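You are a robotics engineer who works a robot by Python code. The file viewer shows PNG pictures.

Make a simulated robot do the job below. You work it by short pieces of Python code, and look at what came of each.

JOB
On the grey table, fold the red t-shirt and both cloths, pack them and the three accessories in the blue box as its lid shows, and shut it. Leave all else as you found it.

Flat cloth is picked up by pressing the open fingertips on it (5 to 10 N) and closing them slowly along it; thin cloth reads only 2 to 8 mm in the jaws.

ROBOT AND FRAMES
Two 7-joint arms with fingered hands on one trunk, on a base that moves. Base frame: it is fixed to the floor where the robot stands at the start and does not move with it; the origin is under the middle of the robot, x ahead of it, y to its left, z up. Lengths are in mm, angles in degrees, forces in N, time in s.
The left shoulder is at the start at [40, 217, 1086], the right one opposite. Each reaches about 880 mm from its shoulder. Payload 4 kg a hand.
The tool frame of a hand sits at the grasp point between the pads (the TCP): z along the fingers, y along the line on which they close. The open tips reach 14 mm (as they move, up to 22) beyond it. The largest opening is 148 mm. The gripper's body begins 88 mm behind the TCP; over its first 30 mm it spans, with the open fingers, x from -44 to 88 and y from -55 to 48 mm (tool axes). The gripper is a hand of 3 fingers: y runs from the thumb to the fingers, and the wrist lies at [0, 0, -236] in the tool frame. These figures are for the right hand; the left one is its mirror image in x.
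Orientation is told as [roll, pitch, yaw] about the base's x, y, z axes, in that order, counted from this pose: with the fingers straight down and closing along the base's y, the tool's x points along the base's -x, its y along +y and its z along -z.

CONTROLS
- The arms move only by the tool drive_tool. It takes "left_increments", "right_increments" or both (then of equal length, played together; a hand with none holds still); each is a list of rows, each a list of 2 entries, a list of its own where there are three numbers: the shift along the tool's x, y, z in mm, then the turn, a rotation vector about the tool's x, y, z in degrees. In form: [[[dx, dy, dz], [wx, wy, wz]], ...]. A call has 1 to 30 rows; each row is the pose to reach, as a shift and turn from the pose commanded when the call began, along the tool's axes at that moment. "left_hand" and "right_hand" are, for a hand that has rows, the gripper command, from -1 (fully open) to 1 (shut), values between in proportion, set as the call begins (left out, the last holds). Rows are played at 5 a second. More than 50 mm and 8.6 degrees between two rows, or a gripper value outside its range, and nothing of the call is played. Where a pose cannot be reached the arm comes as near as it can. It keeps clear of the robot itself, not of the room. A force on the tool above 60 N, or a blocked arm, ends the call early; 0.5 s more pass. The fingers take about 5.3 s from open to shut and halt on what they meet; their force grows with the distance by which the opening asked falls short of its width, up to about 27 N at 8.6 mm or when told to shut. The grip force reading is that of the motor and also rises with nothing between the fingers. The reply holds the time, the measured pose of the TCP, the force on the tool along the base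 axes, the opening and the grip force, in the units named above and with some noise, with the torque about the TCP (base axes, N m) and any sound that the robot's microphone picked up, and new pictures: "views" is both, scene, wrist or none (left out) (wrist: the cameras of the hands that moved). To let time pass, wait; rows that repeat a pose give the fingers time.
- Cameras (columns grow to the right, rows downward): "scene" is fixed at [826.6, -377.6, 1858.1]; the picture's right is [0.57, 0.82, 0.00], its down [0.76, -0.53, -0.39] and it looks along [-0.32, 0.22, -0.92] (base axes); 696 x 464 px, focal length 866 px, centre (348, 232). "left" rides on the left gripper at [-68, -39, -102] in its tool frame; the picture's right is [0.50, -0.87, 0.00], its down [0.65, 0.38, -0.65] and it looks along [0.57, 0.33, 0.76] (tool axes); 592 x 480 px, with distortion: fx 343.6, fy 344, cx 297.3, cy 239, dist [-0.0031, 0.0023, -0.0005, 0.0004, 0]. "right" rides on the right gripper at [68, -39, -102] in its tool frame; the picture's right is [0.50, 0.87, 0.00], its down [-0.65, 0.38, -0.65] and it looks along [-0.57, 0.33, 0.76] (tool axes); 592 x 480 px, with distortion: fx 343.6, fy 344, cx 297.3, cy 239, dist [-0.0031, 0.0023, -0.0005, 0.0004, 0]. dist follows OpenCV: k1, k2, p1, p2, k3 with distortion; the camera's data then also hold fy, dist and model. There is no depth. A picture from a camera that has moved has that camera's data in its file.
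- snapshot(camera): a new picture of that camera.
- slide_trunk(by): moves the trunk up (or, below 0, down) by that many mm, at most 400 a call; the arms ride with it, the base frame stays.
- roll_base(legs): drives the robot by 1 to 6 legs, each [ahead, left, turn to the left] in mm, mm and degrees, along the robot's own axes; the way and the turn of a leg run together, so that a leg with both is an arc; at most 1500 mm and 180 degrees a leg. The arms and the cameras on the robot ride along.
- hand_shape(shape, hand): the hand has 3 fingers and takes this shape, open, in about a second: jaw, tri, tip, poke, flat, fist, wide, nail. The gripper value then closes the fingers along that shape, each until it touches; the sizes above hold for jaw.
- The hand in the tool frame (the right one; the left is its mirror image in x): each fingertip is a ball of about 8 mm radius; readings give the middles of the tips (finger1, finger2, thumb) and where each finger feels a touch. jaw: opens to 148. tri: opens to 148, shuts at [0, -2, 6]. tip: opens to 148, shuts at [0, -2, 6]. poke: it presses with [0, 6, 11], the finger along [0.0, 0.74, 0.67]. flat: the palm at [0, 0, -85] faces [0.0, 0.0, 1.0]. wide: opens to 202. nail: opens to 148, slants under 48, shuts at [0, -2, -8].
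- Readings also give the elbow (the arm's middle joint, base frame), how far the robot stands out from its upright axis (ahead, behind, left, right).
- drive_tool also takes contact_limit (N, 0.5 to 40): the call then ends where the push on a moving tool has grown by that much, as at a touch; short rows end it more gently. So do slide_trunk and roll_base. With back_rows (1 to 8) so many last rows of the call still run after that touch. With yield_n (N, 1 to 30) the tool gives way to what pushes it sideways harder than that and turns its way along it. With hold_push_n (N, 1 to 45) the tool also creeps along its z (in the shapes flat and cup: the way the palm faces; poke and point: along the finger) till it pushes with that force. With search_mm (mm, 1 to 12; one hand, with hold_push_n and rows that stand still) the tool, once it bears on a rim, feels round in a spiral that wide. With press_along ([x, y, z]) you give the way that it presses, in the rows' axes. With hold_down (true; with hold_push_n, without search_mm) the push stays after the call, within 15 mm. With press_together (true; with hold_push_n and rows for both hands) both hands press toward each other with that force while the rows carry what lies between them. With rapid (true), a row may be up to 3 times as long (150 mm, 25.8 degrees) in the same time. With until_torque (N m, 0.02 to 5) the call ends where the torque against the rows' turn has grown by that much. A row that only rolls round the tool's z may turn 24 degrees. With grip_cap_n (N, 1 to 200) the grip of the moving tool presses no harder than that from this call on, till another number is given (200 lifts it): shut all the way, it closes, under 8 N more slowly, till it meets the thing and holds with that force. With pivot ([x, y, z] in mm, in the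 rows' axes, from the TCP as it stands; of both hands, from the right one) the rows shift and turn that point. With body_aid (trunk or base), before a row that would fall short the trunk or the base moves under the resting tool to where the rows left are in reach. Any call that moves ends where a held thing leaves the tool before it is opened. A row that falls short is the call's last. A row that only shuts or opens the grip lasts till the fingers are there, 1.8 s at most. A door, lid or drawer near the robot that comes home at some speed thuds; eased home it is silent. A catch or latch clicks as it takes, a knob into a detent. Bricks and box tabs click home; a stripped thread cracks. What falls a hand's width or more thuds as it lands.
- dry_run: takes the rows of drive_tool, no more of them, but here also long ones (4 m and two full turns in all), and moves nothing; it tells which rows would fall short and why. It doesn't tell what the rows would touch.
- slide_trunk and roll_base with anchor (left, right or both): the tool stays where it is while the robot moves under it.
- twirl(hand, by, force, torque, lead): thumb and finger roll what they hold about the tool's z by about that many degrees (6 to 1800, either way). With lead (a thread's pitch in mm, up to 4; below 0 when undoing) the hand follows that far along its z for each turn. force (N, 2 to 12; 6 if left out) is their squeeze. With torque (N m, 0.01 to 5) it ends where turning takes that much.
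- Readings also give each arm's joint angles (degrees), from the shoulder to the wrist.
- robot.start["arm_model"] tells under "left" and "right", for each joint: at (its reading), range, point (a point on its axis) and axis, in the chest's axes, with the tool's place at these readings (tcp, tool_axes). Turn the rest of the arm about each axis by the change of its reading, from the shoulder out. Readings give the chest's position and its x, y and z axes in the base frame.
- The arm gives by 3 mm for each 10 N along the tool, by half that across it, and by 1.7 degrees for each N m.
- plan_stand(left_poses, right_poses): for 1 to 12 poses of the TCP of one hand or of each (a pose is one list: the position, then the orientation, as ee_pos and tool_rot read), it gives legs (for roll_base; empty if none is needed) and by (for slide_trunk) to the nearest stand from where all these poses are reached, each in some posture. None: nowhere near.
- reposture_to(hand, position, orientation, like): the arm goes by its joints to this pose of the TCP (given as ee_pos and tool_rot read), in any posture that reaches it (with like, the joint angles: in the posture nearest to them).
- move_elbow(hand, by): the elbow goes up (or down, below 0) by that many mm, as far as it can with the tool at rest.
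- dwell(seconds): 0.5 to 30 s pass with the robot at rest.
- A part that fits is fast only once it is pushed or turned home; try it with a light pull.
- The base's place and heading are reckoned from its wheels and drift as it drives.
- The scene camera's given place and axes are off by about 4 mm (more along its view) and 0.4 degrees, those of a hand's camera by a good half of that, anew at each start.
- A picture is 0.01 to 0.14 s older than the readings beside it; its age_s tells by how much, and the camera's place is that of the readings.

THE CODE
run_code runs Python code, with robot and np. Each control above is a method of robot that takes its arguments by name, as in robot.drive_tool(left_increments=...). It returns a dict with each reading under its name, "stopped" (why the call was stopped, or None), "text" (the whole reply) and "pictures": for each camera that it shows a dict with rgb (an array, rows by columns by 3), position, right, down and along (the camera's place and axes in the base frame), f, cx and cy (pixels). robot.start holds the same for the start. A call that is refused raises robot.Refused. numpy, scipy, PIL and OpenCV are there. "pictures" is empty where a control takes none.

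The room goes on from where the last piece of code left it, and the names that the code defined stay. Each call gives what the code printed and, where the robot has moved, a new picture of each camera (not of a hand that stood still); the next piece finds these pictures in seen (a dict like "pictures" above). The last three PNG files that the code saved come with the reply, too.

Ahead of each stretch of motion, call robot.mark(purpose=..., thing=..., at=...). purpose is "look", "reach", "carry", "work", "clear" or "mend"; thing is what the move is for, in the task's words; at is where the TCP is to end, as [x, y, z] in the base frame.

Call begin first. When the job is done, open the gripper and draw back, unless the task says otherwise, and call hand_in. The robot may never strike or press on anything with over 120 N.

Request:
begin()

```text
The code runs in /workdir/runs/start0.
t: 0.0
left_ee_pos: [544.6, 65.1, 946.7]
left_tool_rot: [0.0, 0.0, -0.1]
left_wrist_force: [0.0, 0.0, 0.0]
left_torque: [0.0, 0.0, 0.0]
left_width: 148.0
left_grip_force: 0.1
left_shape: jaw
left_fingertips: [[-71.0, 40.5, 5.2], [71.1, 39.6, 6.2], [0.2, -82.2, 6.3]]
left_joint angles: [105.0, 17.7, -96.4, 81.0, -111.5, 110.1, -63.1]
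left_elbow: [386.0, 299.0, 1175.0]
right_ee_pos: [355.0, -280.9, 992.8]
right_tool_rot: [0.0, 0.1, 0.0]
right_wrist_force: [0.0, 0.0, 0.0]
right_torque: [0.0, 0.0, 0.0]
right_width: 148.0
right_grip_force: 0.2
right_shape: jaw
right_fingertips: [[71.0, 40.9, 6.2], [-71.1, 41.1, 6.0], [-0.5, -82.1, 5.4]]
right_joint angles: [100.1, 59.9, -70.9, 127.4, -121.6, 139.0, 108.7]
right_elbow: [243.0, -518.0, 1133.0]
trunk travel left (down, up): [-256.0, 249.0]
robot x, y, heading: [-3.5, -1.1, -0.1]
stands out: [640.0, 280.0, 370.0, 590.0]
chest position: [4.8, -1.3, 1085.6]
chest axes: [[1.0, 0.0, -0.0045], [0.0, 1.0, 0.0012], [0.0045, -0.0012, 1.0]]
at 0 s; pictures: scene, right, left
```

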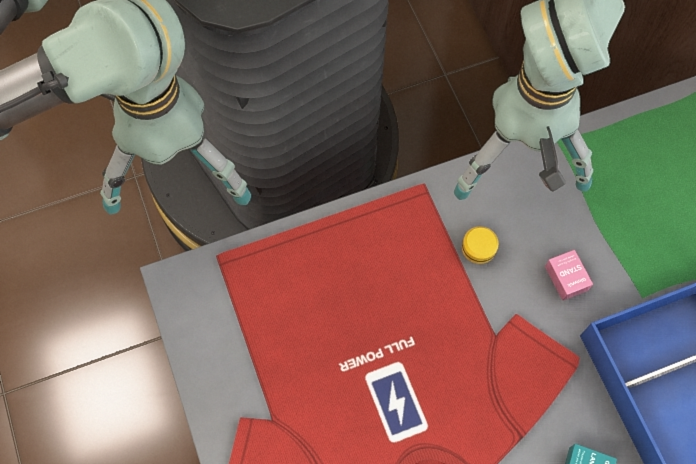

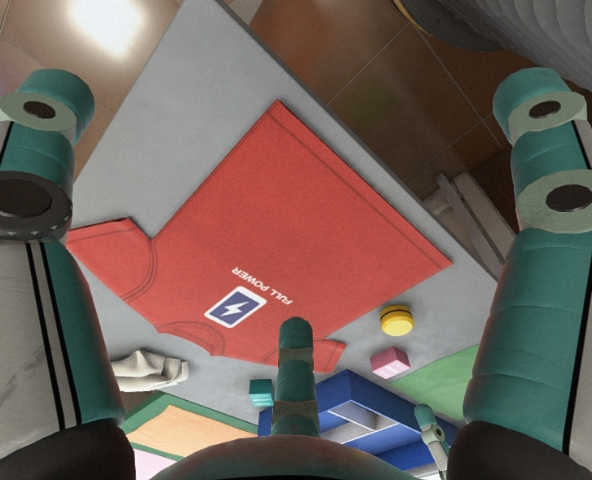

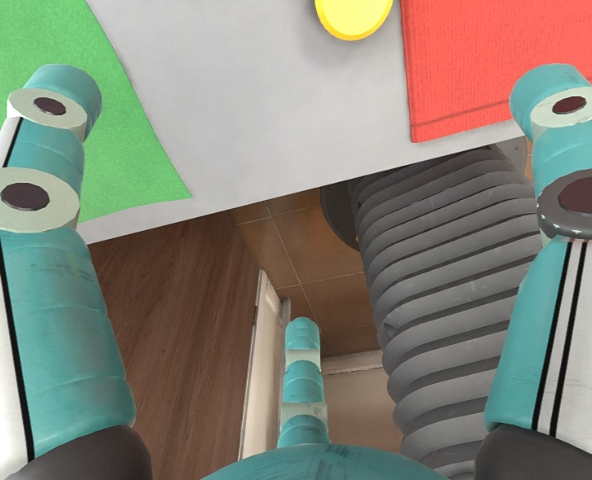

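```python
import numpy as np, cv2, json
from PIL import Image
st=robot.start
print(st.keys())
for k,v in st['pictures'].items():
    print(k,{kk:(vv if kk!='rgb' else vv.shape) for kk,vv in v.items()})
print(json.dumps(st['arm_model'],default=lambda o:o.tolist()))
print([m for m in dir(robot) if not m.startswith('_')])
for k,v in st['pictures'].items():
    Image.fromarray(v['rgb']).resize((v['rgb'].shape[1]*2,v['rgb'].shape[0]*2),Image.LANCZOS).save(f's_{k}.png')
```

```text
dict_keys(['stopped', 'text', 't', 'left_ee_pos', 'left_tool_rot', 'left_wrist_force', 'left_torque', 'left_width', 'left_grip_force', 'left_shape', 'left_fingertips', 'left_joint angles', 'left_elbow', 'right_ee_pos', 'right_tool_rot', 'right_wrist_force', 'right_torque', 'right_width', 'right_grip_force', 'right_shape', 'right_fingertips', 'right_joint angles', 'right_elbow', 'trunk travel left (down, up)', 'robot x, y, heading', 'stands out', 'chest position', 'chest axes', 'pictures', 'arm_model'])
scene {'position': array([ 826.6, -377.6, 1858.1]), 'right': array([0.5718, 0.8204, 0.    ]), 'down': array([ 0.7561, -0.527 , -0.388 ]), 'along': array([-0.3183,  0.2218, -0.9217]), 'f': 865.8, 'cx': 348.0, 'cy': 232.0, 'age_s': 0.044, 'rgb': (464, 696, 3)}
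right {'position': array([ 286.9, -320.1, 1094.9]), 'right': array([-0.5006,  0.8657,  0.0022]), 'down': array([0.6564, 0.378 , 0.6529]), 'along': array([ 0.5644,  0.3283, -0.7574]), 'f': 343.6, 'cx': 297.3, 'cy': 239.0, 'fy': 344.0, 'dist': array([-0.0031,  0.0023, -0.0005,  0.0004,  0.    ]), 'model': 'radial', 'age_s': 0.021, 'rgb': (480, 592, 3)}
left {'position': array([ 612. ,   25.3, 1048.1]), 'right': array([-0.5018, -0.865 , -0.0009]), 'down': array([-0.6539,  0.3787,  0.6549]), 'along': array([-0.5663,  0.3292, -0.7556]), 'f': 343.6, 'cx': 297.3, 'cy': 239.0, 'fy': 344.0, 'dist': array([-0.0031,  0.0023, -0.0005,  0.0004,  0.    ]), 'model': 'radial', 'age_s': 0.038, 'rgb': (480, 592, 3)}
{"left": {"at": [104.96, 17.74, -96.36, 81.05, -111.47, 110.1, -63.15], "range": [[-66.0, 170.0], [-23.0, 147.0], [-147.0, 147.0], [2.0, 144.0], [-164.0, 164.0], [-164.0, 164.0], [-172.0, 172.0]], "point": [[35.2, 147.7, 0.8], [35.2, 217.8, 0.7], [135.9, 251.2, 28.1], [380.5, 300.8, 91.1], [447.2, 235.4, 99.8], [534.2, 67.7, 102.2], [534.6, 67.6, 47.2]], "axis": [[0.0, -1.0, 0.0012], [-0.2624, 0.0011, 0.965], [-0.9191, -0.305, -0.2496], [0.2282, 0.1044, -0.968], [-0.4604, 0.8876, -0.0128], [0.3887, 0.7723, 0.5024], [-0.0085, 0.0015, 1.0]], "slides": [false, false, false, false, false, false, false], "tcp": [536.2, 67.3, -133.5], "tool_axes": [[-1.0, 0.0024, -0.0085], [0.0024, 1.0, -0.0014], [0.0085, -0.0015, -1.0]]}, "right": {"at": [100.12, 59.88, -70.9, 127.41, -121.57, 139.02, 108.67], "range": [[-66.0, 170.0], [-23.0, 147.0], [-147.0, 147.0], [2.0, 144.0], [-164.0, 164.0], [-164.0, 164.0], [-172.0, 172.0]], "point": [[35.2, -145.1, 1.2], [35.2, -215.3, 1.2], [89.2, -310.1, 11.2], [237.8, -516.9, 48.7], [289.2, -448.7, 87.6], [344.3, -278.2, 147.4], [344.7, -278.3, 92.4]],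 "axis": [[0.0, -1.0, 0.0012], [0.1802, -0.0011, -0.9836], [0.4936, -0.8649, 0.0914], [-0.4487, -0.1632, 0.8787], [0.292, 0.9025, 0.3167], [-0.2737, 0.8195, -0.5035], [0.0075, -0.0016, -1.0]], "slides": [false, false, false, false, false, false, false], "tcp": [346.1, -278.6, -88.2], "tool_axes": [[-1.0, -0.0004, -0.0075], [-0.0004, 1.0, -0.0016], [0.0075, -0.0016, -1.0]]}}
['Refused', 'start']
at 0 s; pictures: s_scene.png, s_right.png, s_left.png
```

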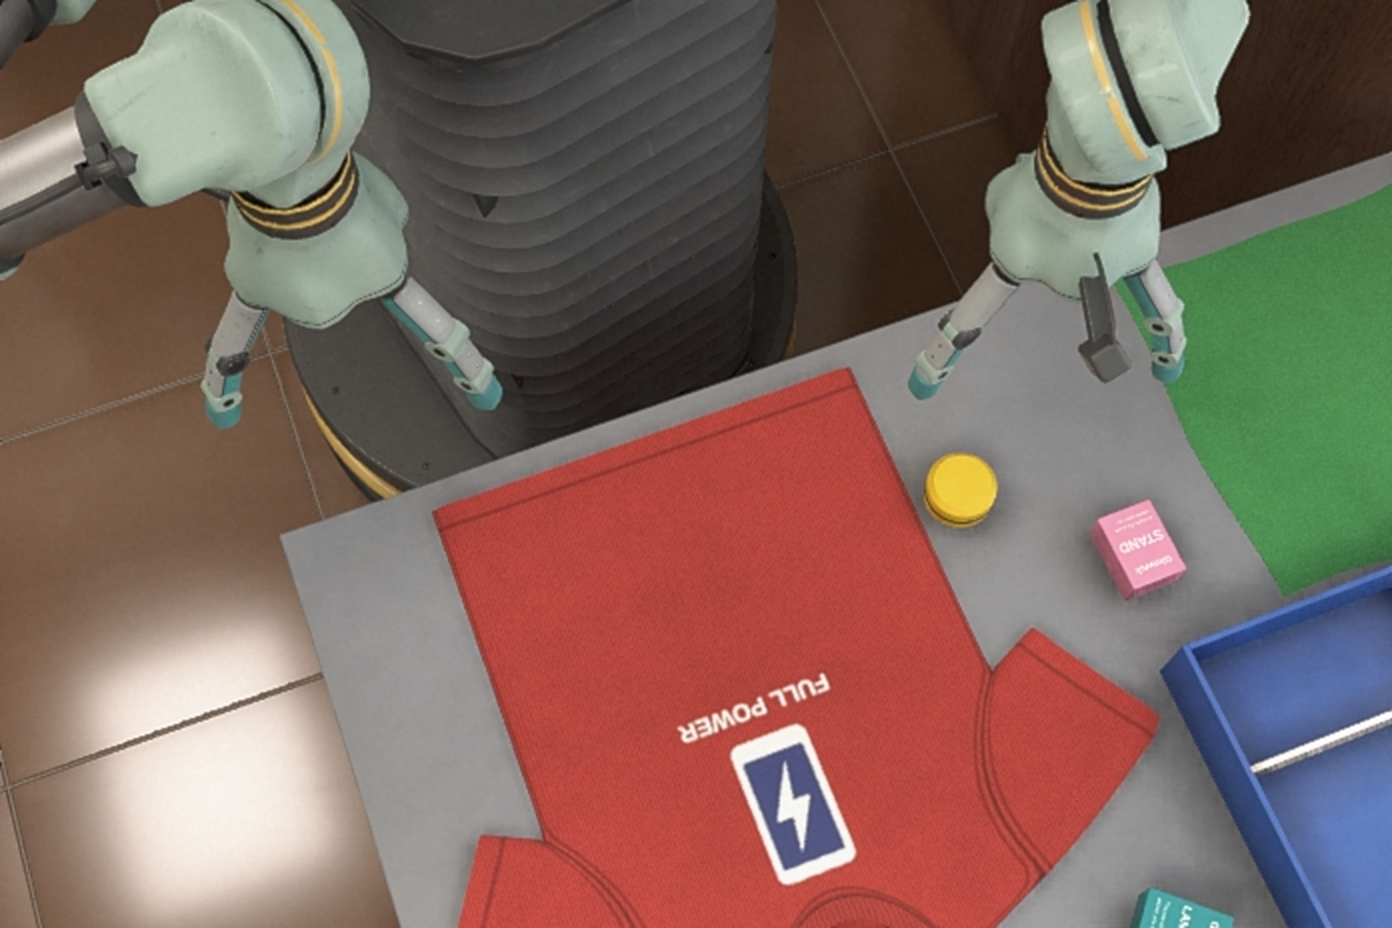

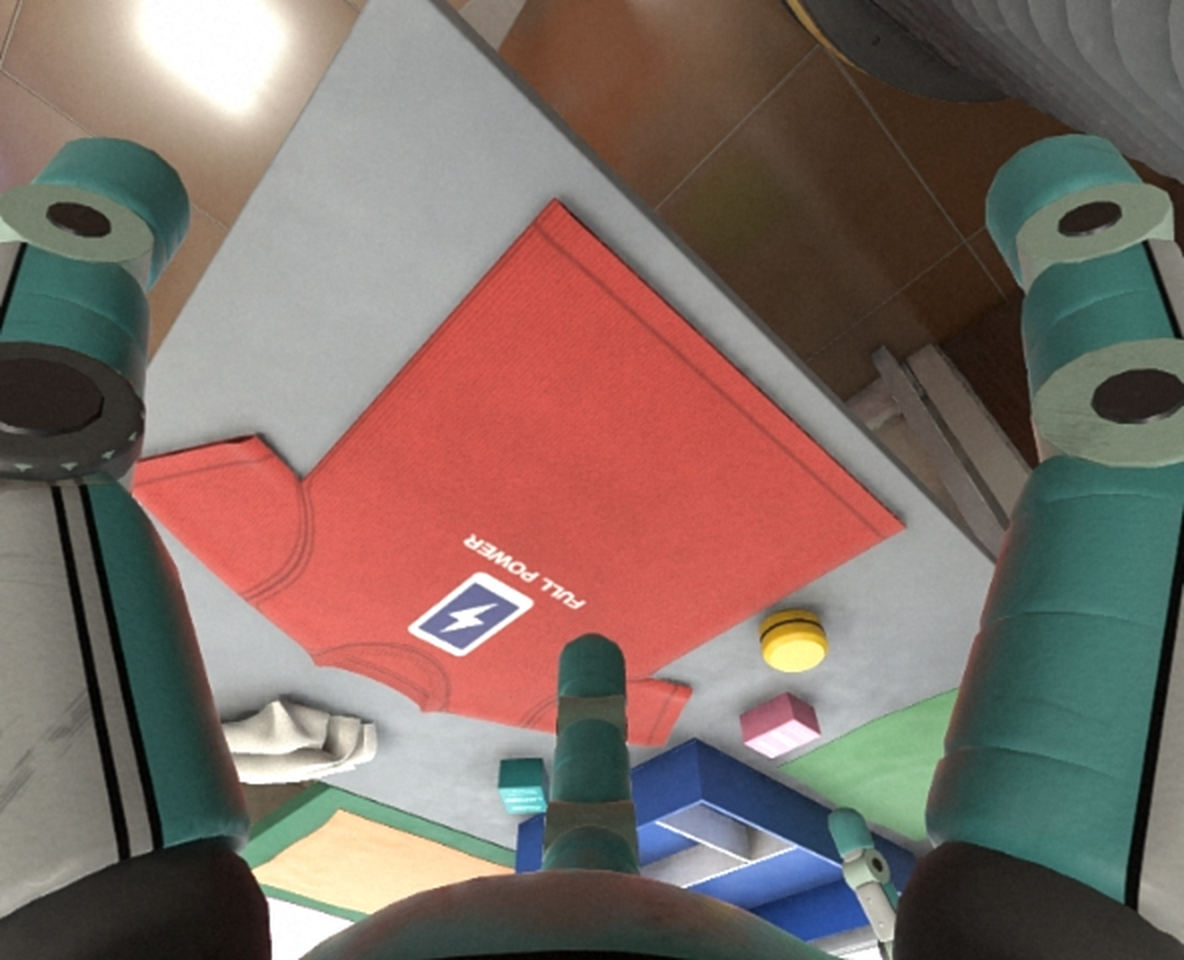

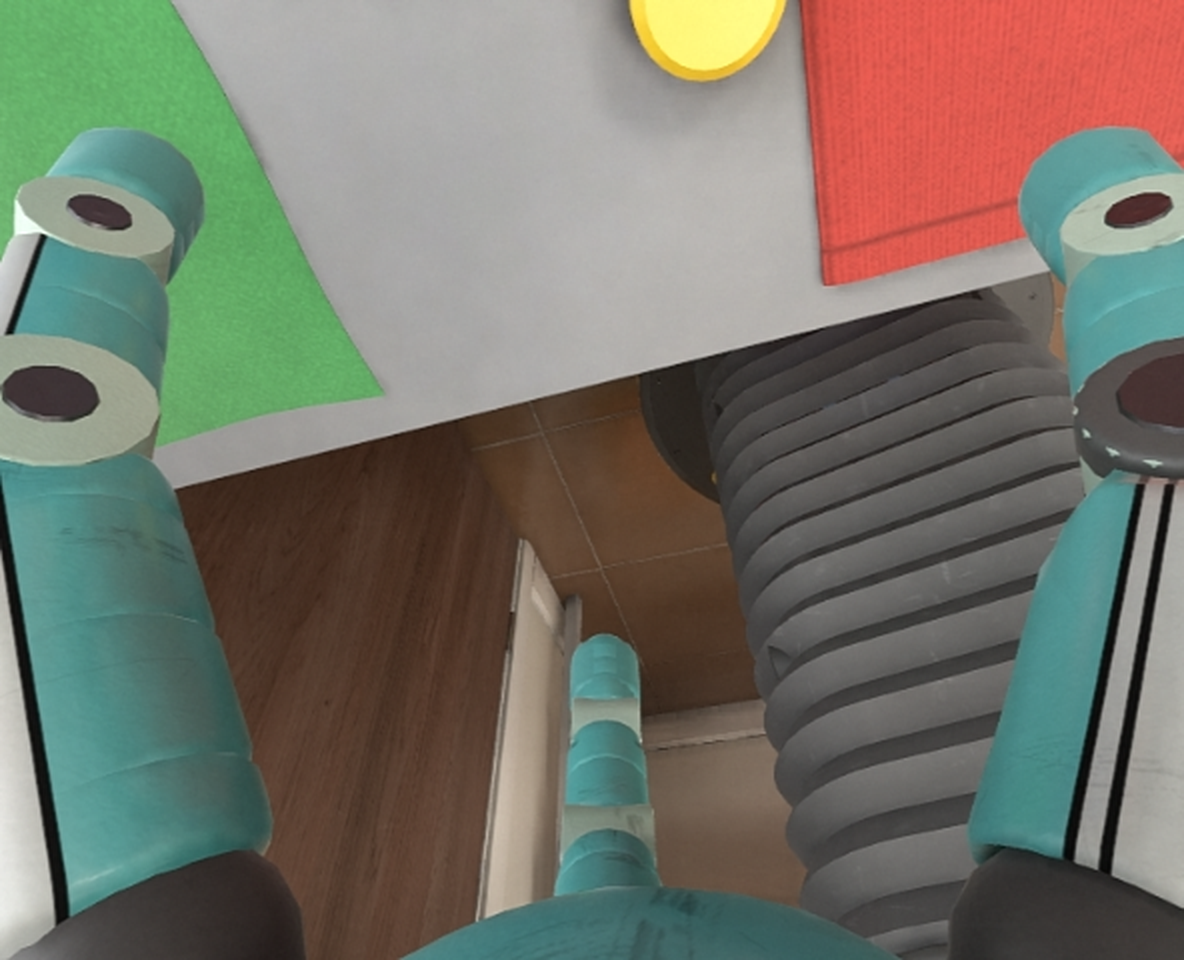

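```python
from scipy.spatial.transform import Rotation as Rot
def ray(p,u,v):
    f=p['f']; fy=p.get('fy',f)
    if 'dist' in p:
        K=np.array([[f,0,p['cx']],[0,fy,p['cy']],[0,0,1.]])
        x,y=cv2.undistortPoints(np.array([[[u,v]]],float),K,np.array(p['dist'],float))[0,0]
    else:
        x=(u-p['cx'])/f;y=(v-p['cy'])/fy
    d=np.array(p['along'])+x*np.array(p['right'])+y*np.array(p['down'])
    return np.array(p['position'],float),d/np.linalg.norm(d)
def onz(p,u,v,z):
    o,d=ray(p,u,v); return o+d*(z-o[2])/d[2]
def proj(p,P):
    P=np.atleast_2d(np.array(P,float))-np.array(p['position'])
    c=np.stack([P@np.array(p['right']),P@np.array(p['down']),P@np.array(p['along'])],1)
    x=c[:,0]/c[:,2];y=c[:,1]/c[:,2]
    if 'dist' in p:
        k1,k2,p1,p2,k3=p['dist'];r2=x*x+y*y
        g=1+k1*r2+k2*r2*r2+k3*r2**3
        x,y=x*g+2*p1*x*y+p2*(r2+2*x*x),y*g+p1*(r2+2*y*y)+2*p2*x*y
    return np.stack([p['f']*x+p['cx'],p.get('fy',p['f'])*y+p['cy']],1)
def tri(*obs):
    A=np.zeros((3,3));b=np.zeros(3);rs=[]
    for p,u,v in obs:
        o,d=ray(p,u,v);M=np.eye(3)-np.outer(d,d);A+=M;b+=M@o;rs.append((o,d))
    X=np.linalg.solve(A,b)
    return X,[round(float(np.linalg.norm(np.cross(X-o,d))),1) for o,d in rs]
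np.set_printoptions(precision=1,suppress=True,linewidth=150)
P0=st['pictures']; S0,R0,L0=P0['scene'],P0['right'],P0['left']
print('hem R',tri((S0,217,256),(R0,278,99.5)))
print('hem L',tri((S0,425.5,184),(R0,453,262),(L0,411.5,142.5)))
print('armpit R',tri((S0,271,419),(R0,152,239.5)))
print('sleeve R',tri((S0,240.5,418),(R0,128.5,217.5)))
print('sleeve L',tri((S0,516.5,314.5),(R0,346,343)))
print('sleeve L2',tri((S0,579.5,359),(R0,333,372.5)))
print('box corner top',tri((S0,592,323),(R0,350,400)))
print('box corner bot',tri((S0,581,334.5),(R0,348,369.5)))
```

```text
hem R (array([ 385.4, -282.1,  786.4]), [0.1, 0.1])
hem L (array([456. ,   8.8, 781.1]), [2.0, 1.0, 1.8])
armpit R (array([ 606.7, -337.9,  783.1]), [2.3, 2.3])
sleeve R (array([ 584.7, -368.7,  785.4]), [1.7, 1.7])
sleeve L (array([674.5,  -4.6, 781.4]), [1.0, 1.0])
sleeve L2 (array([764.8,  27. , 781. ]), [4.2, 4.2])
box corner top (array([743.7,  45.6, 835.7]), [0.8, 0.8])
box corner bot (array([742.5,  47.2, 781.2]), [1.7, 1.7])
at 0 s; pictures: none, as the robot has not moved
```

```python
def ortho(p,z,x0,x1,y0,y1,s=1.0,grid=50,fn=None):
    # image: up = +x, left = +y
    xs=np.arange(x1,x0,-1/s);ys=np.arange(y1,y0,-1/s)
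    X,Y=np.meshgrid(xs,ys,indexing='ij')
    Pw=np.stack([X.ravel(),Y.ravel(),np.full(X.size,z)],1)
    uv=proj(p,Pw).astype(np.float32)
    dep=(Pw-p['position'])@np.array(p['along'])
    uv[dep<=1]=-100
    im=cv2.remap(p['rgb'],uv[:,0].reshape(X.shape),uv[:,1].reshape(X.shape),cv2.INTER_CUBIC)
    im=np.ascontiguousarray(im)
    if grid:
        ov=im.copy()
        for x in range(int(np.ceil(x0/grid))*grid,int(x1)+1,grid):
            r=int((x1-x)*s);cv2.line(ov,(0,r),(im.shape[1],r),(255,255,255),1)
        for y in range(int(np.ceil(y0/grid))*grid,int(y1)+1,grid):
            c=int((y1-y)*s);cv2.line(ov,(c,0),(c,im.shape[0]),(255,255,255),1)
        im=cv2.addWeighted(ov,.3,im,.7,0)
        for x in range(int(np.ceil(x0/grid))*grid,int(x1)+1,grid):
            cv2.putText(im,str(x),(2,int((x1-x)*s)-2),0,.4,(255,255,0),1)
        for y in range(int(np.ceil(y0/grid))*grid,int(y1)+1,grid):
            cv2.putText(im,str(y),(int((y1-y)*s)+2,12),0,.4,(0,255,255),1)
    if fn: Image.fromarray(im).save(fn)
    return im
ortho(S0,781,250,1000,-600,400,1.2,fn='o1.png')
ortho(R0,781,250,1500,-700,900,0.8,100,fn='o2.png')
for nm,(u,v) in dict(tc=(141,267),te=(696,75),te2=(200,463),g1=(642,297),g2=(557,133)).items(): print(nm,onz(S0,u,v,780))
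```

```text
tc [ 338.4 -372.6  780. ]
te [540.9 441.9 780. ]
te2 [ 601.2 -439.7  780. ]
g1 [750.2 144.9 780. ]
g2 [498.8 212.4 780. ]
at 0 s; pictures: o1.png, o2.png
```

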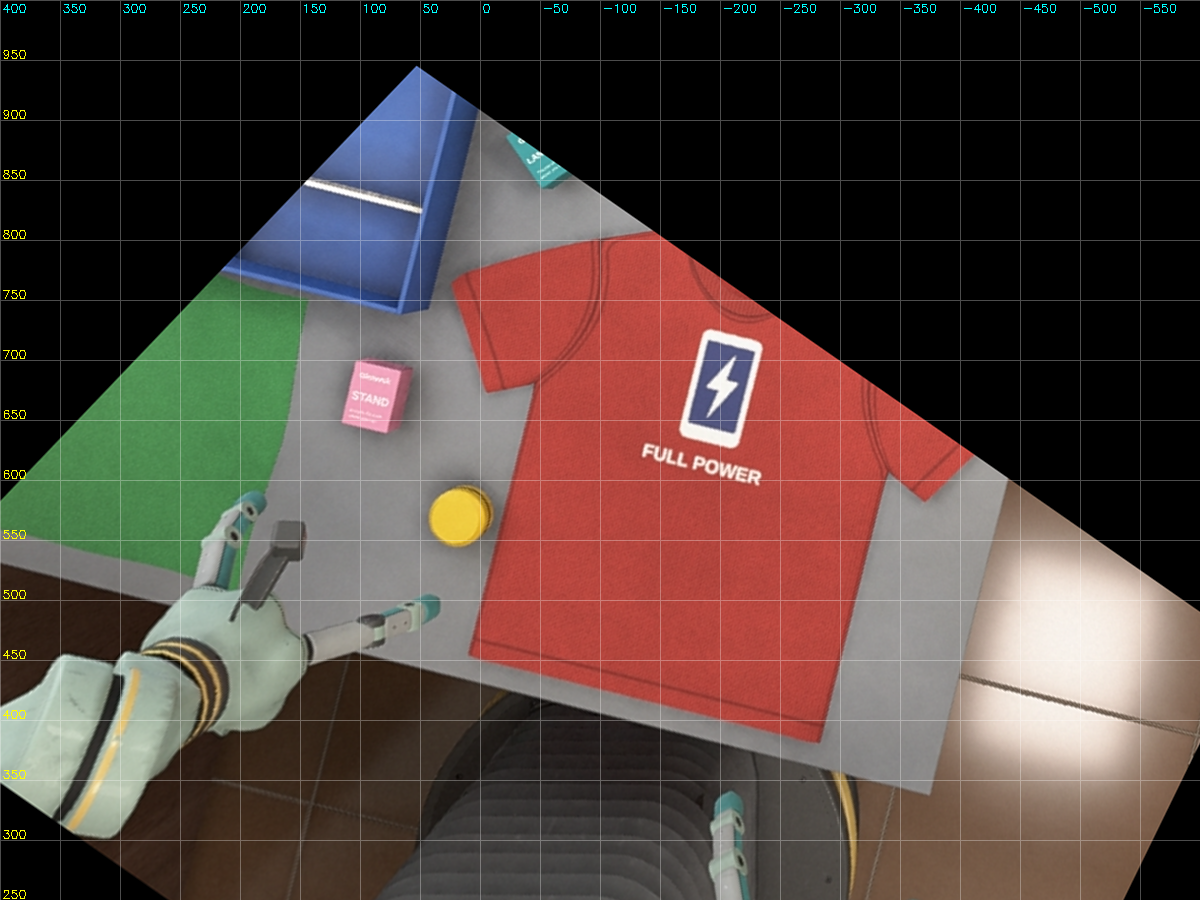

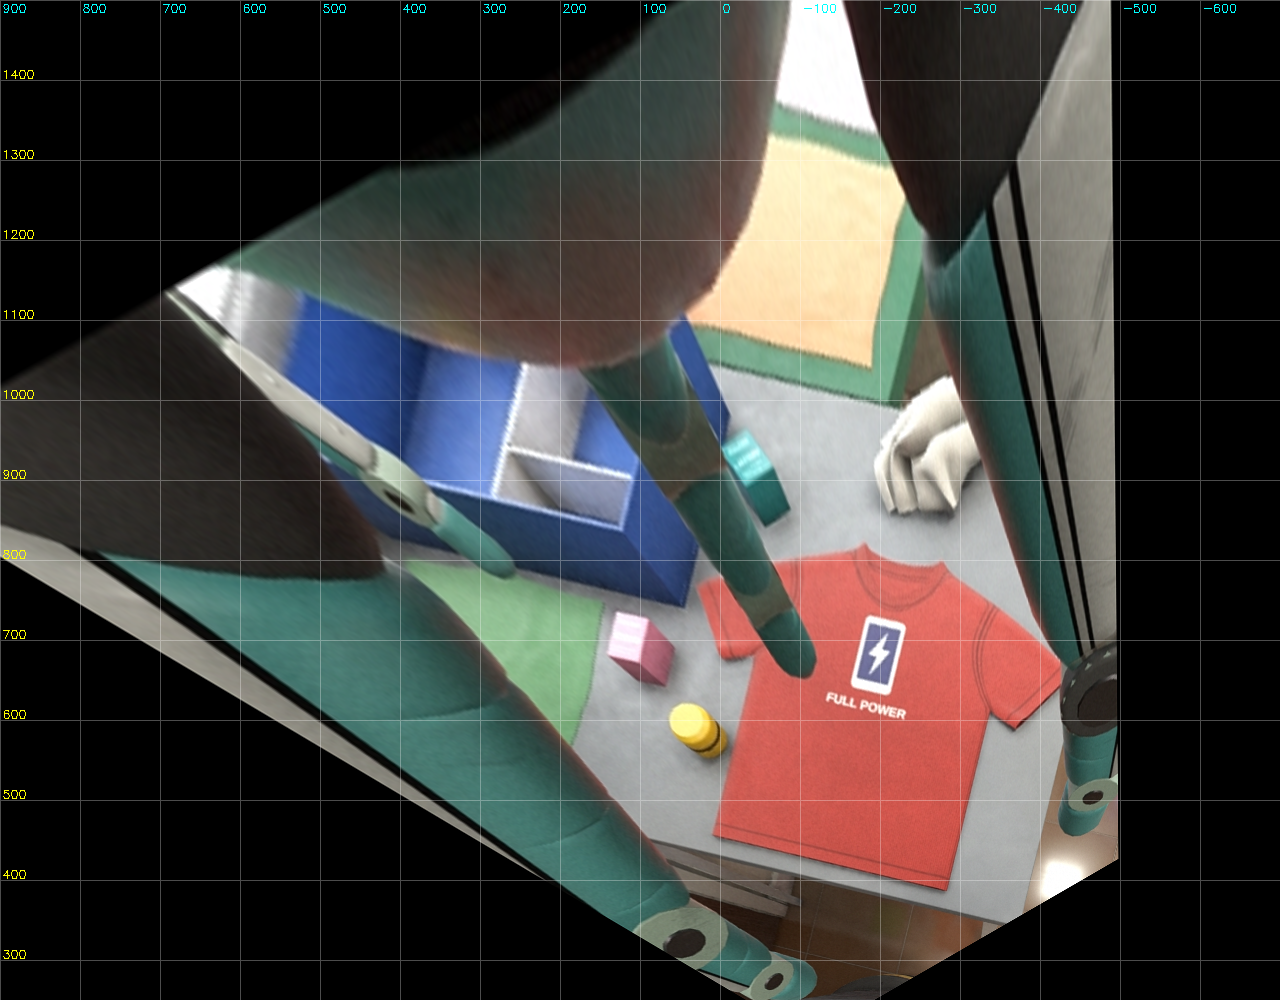

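```python
from scipy.spatial.transform import Slerp
RZ0=np.diag([-1.,1,-1])
def Rm(rpy): return Rot.from_euler('xyz',rpy,degrees=True).as_matrix()@RZ0
def rpy_of(R): return Rot.from_matrix(R@RZ0).as_euler('xyz',degrees=True)
last=dict(st)
def upd(r):
    for k,v in r.items():
        if k not in('pictures',): last[k]=v
    return r
def pose(h): return np.array(last[h+'_ee_pos'],float),Rm(last[h+'_tool_rot'])
def rows_from(p0,R0,poses):
    return [[(R0.T@(np.array(p)-p0)).tolist(),np.degrees(Rot.from_matrix(R0.T@R).as_rotvec()).tolist()] for p,R in poses]
def interp(p0,R0,p1,R1,n,ease=False):
    rv=Rot.from_matrix(R1@R0.T).as_rotvec();out=[]
    for i in range(1,n+1):
        t=i/n
        if ease: t=0.5*t+0.5*(t*t*(3-2*t))
        out.append((p0+(np.array(p1)-p0)*t,Rot.from_rotvec(rv*t).as_matrix()@R0))
    return out
def nsteps(p0,R0,p1,R1,v=40,w=7.5):
    return max(1,int(np.ceil(max(np.linalg.norm(np.array(p1)-p0)/v,np.degrees(Rot.from_matrix(R1@R0.T).magnitude())/w))))
def show(r,hands=('left','right')):
    print('t',r.get('t'),'stopped:',r.get('stopped'))
    for h in hands:
        if h+'_ee_pos' in r:
            print(' ',h,r[h+'_ee_pos'],r[h+'_tool_rot'],'F',r[h+'_wrist_force'],'w',r[h+'_width'],'g',r[h+'_grip_force'],'q',r.get(h+'_joint angles'))
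p0,R0_=pose('left')
for tgt,rp in [([520,260,1130],[0,0,-110]),([520,260,1130],[0,0,-125]),([520,260,1130],[0,-10,-115])]:
    ps=interp(p0,R0_,tgt,Rm(rp),nsteps(p0,R0_,tgt,Rm(rp)))
    r=robot.dry_run(left_increments=rows_from(p0,R0_,ps)); print(r['text'])
```

```text
left hand would fall short: row 12, 13, 14, 15 (row 12: joint 7 at its end (1 is at the shoulder); short by 7.0 mm and 3.0 degrees; another posture of the arm reaches the last pose; with body_aid the robot looks for a place from which the rows are in reach)
left fingertips at the last pose, as now bent (base frame): [[533.0, 180.0, 1125.0], [582.0, 314.0, 1125.0], [442.0, 289.0, 1125.0]]
left hand would fall short: row 13, 14, 15, 16, 17 (row 13: joint 7 at its end (1 is at the shoulder); short by 16.0 mm and 7.0 degrees; another posture of the arm reaches the last pose; with body_aid the robot looks for a place from which the rows are in reach)
left fingertips at the last pose, as now bent (base frame): [[512.0, 179.0, 1125.0], [593.0, 296.0, 1125.0], [452.0, 308.0, 1125.0]]
left hand would fall short: row 13, 14, 15, 16 (row 13: joint 7 at its end (1 is at the shoulder); short by 16.0 mm and 9.0 degrees; another posture of the arm reaches the last pose; with body_aid the robot looks for a place from which the rows are in reach)
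left fingertips at the last pose, as now bent (base frame): [[526.0, 179.0, 1138.0], [585.0, 306.0, 1113.0], [444.0, 295.0, 1125.0]]
at 0 s; pictures: scene
```

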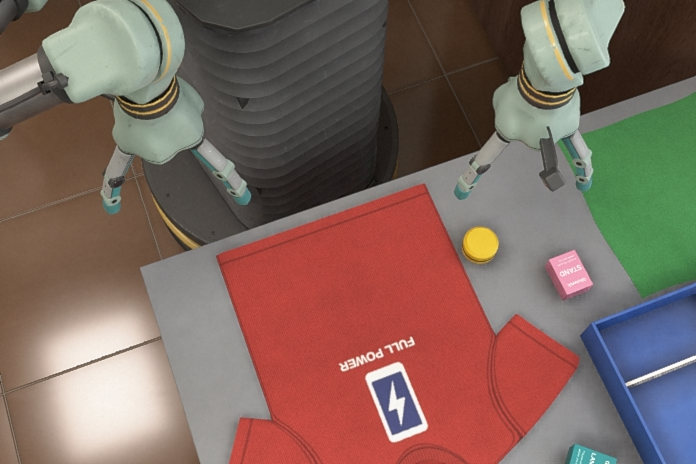

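```python
p0,R0_=pose('left')
tgt,rp=[600,130,1130],[0,0,-88]
ps=interp(p0,R0_,tgt,Rm(rp),nsteps(p0,R0_,tgt,Rm(rp),w=6.5),ease=True)
r=robot.dry_run(left_increments=rows_from(p0,R0_,ps)); print(r['text'])
if 'fall short' not in r['text']:
    robot.mark(purpose='look',thing='blue box and its lid',at=tgt)
    r=upd(robot.drive_tool(left_increments=rows_from(p0,R0_,ps),views='wrist')); show(r)
    L1=r['pictures']['left']
    Image.fromarray(L1['rgb']).resize((1184,960),Image.LANCZOS).save('a.png')
    ortho(L1,781,300,1500,-400,1200,0.8,100,fn='o2.png')
```

```text
left hand would fall short: row 12, 13, 14 (row 12: joint 7 at its end (1 is at the shoulder); short by 11.0 mm and 5.0 degrees; another posture of the arm reaches the last pose; with body_aid the robot looks for a place from which the rows are in reach)
left fingertips at the last pose, as now bent (base frame): [[642.0, 62.0, 1125.0], [637.0, 203.0, 1125.0], [517.0, 128.0, 1125.0]]
at 0 s; pictures: scene
```

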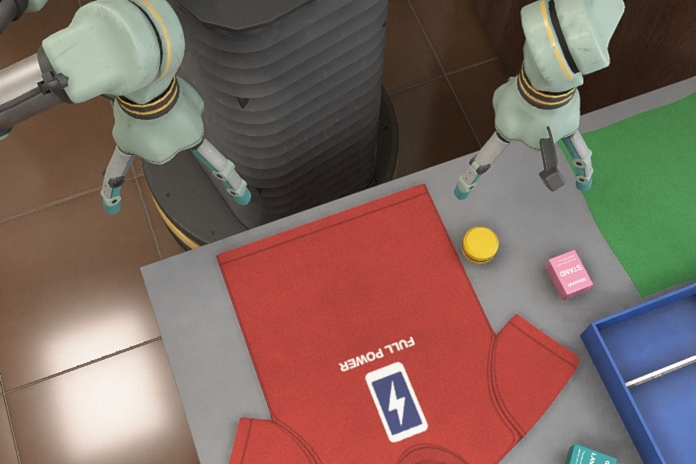

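```python
p0,R0_=pose('left')
for tgt,rp in [([570,160,1110],[0,0,-80]),([570,160,1110],[0,0,-72]),([570,160,1110],[0,0,-65])]:
    ps=interp(p0,R0_,tgt,Rm(rp),nsteps(p0,R0_,tgt,Rm(rp),w=6.5),ease=True)
    r=robot.dry_run(left_increments=rows_from(p0,R0_,ps)); print(r['text'])
    if 'fall short' not in r['text']:
        robot.mark(purpose='look',thing='blue box and its lid',at=tgt)
        r=upd(robot.drive_tool(left_increments=rows_from(p0,R0_,ps),views='wrist')); show(r)
        L1=r['pictures']['left']
        Image.fromarray(L1['rgb']).resize((1184,960),Image.LANCZOS).save('a.png')
        ortho(L1,781,300,1500,-400,1200,0.8,100,fn='o2.png')
        break
```

```text
left hand would fall short: row 13 (row 13: joint 7 at its end (1 is at the shoulder); short by 4.0 mm and 2.0 degrees; another posture of the arm reaches the last pose; with body_aid the robot looks for a place from which the rows are in reach)
left fingertips at the last pose, as now bent (base frame): [[621.0, 98.0, 1105.0], [597.0, 238.0, 1105.0], [488.0, 147.0, 1105.0]]
every row is in reach
left fingertips at the last pose, as now bent (base frame): [[630.0, 106.0, 1105.0], [586.0, 241.0, 1105.0], [491.0, 136.0, 1105.0]]
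t 3.9 stopped: None
  left [569.0, 160.7, 1111.3] [-0.3, 0.1, -71.8] F [1.2, -0.9, -0.2] w 148.0 g 0.0 q [125.7, 18.7, -111.1, 59.7, -100.6, 124.7, -167.9]
  right [354.7, -281.0, 993.1] [0.1, 0.1, 0.0] F [0.3, 0.1, -0.1] w 148.0 g 0.1 q [100.1, 60.0, -70.9, 127.3, -121.5, 139.0, 108.6]
at 4 s; pictures: scene, left, a.png, o2.png
```

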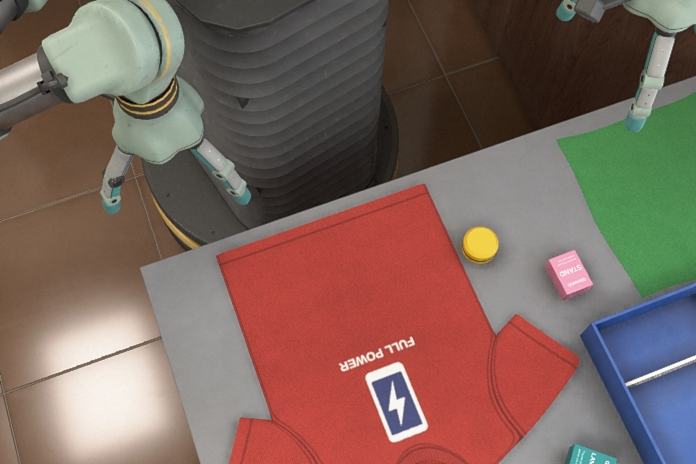

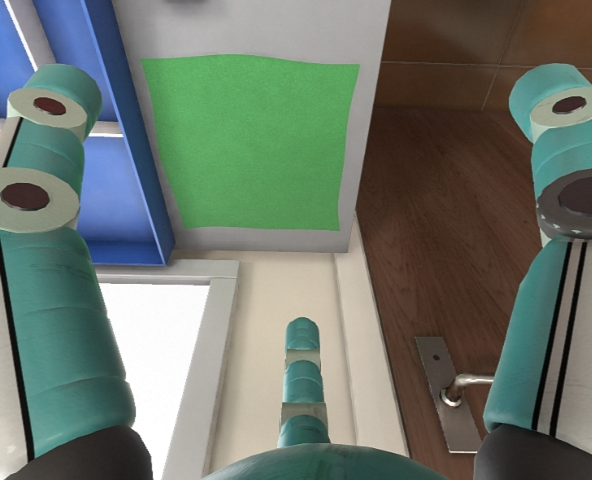

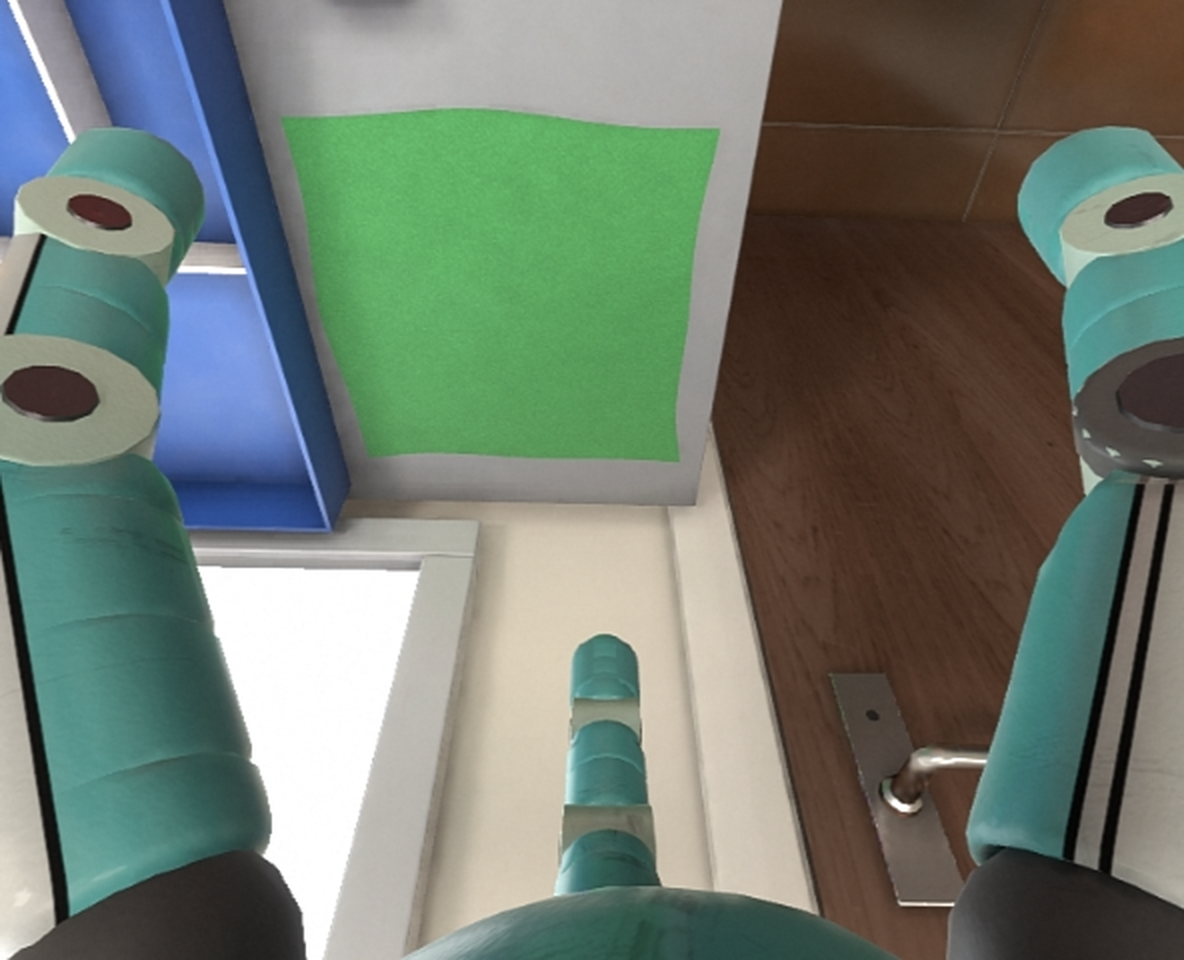

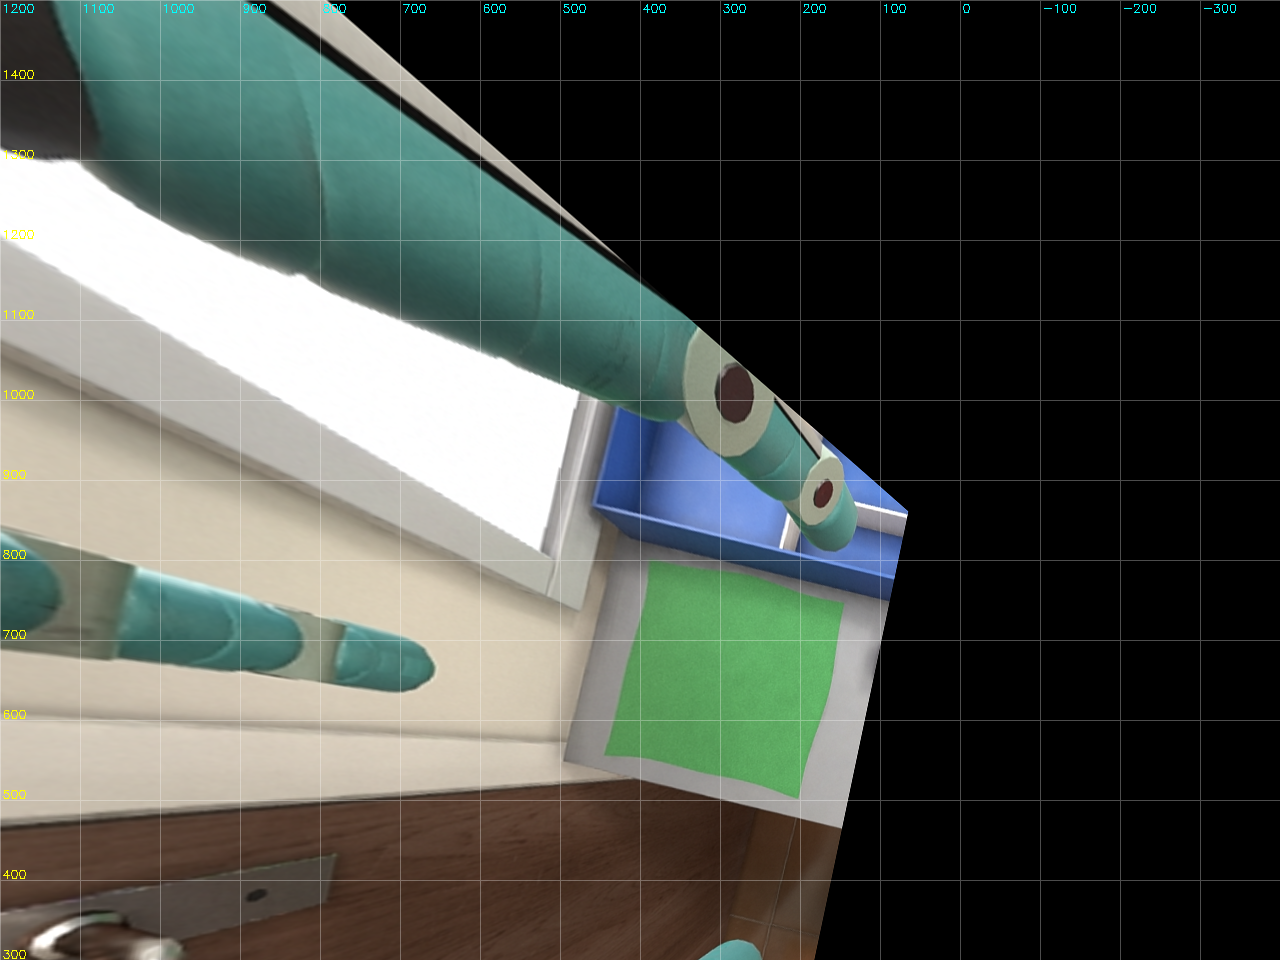

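```python
for nm,(u,v,z) in dict(door1=(378,107,0),door2=(505,111,0),tl=(348,252,780),tl2=(175,249.5,780)).items(): print(nm,onz(L1,u,v,z))
p0,R0_=pose('right')
Rt=Rm([0,0,-17]); ax=Rt@np.array([.5,.866,0]); Rt=Rot.from_rotvec(-np.radians(14)*ax).as_matrix()@Rt
print('look',Rt@np.array([-.57,.33,.76]),rpy_of(Rt))
tgt=[610,-130,1090]
ps=interp(p0,R0_,tgt,Rt,nsteps(p0,R0_,tgt,Rt,v=35,w=6.5),ease=True)
r=robot.dry_run(right_increments=rows_from(p0,R0_,ps)); print(r['text'])
if 'fall short' not in r['text']:
    robot.mark(purpose='look',thing='lid of the blue box, white cloth',at=tgt)
    r=upd(robot.drive_tool(right_increments=rows_from(p0,R0_,ps),views='wrist')); show(r)
    R1=r['pictures']['right']
    Image.fromarray(R1['rgb'][::-1,::-1]).resize((1480,1200),Image.LANCZOS).save('a.png')
    ortho(R1,781,500,1500,-600,600,1,100,fn='o2.png')
```

```text
door1 [359.2 571.    0. ]
door2 [-80.5 678.2   0. ]
tl [547.7 496.9 780. ]
tl2 [835.9 429.4 780. ]
look [ 0.8  0.2 -0.6] [  7.1 -12.1 -17.8]
every row is in reach
right fingertips at the last pose, as now bent (base frame): [[556.0, -68.0, 1075.0], [688.0, -110.0, 1105.0], [588.0, -206.0, 1076.0]]
t 6.3 stopped: None
  left [568.8, 161.8, 1111.5] [-0.3, 0.1, -71.8] F [0.8, -0.8, 0.1] w 148.0 g 0.0 q [125.8, 18.8, -111.0, 60.0, -100.6, 124.8, -167.7]
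  right [610.3, -128.4, 1089.8] [7.0, -12.1, -17.5] F [0.2, 0.1, -1.1] w 148.0 g 0.1 q [108.5, 21.3, -77.1, 69.3, -135.3, 129.0, 109.6]
at 6 s; pictures: scene, right, a.png, o2.png
```

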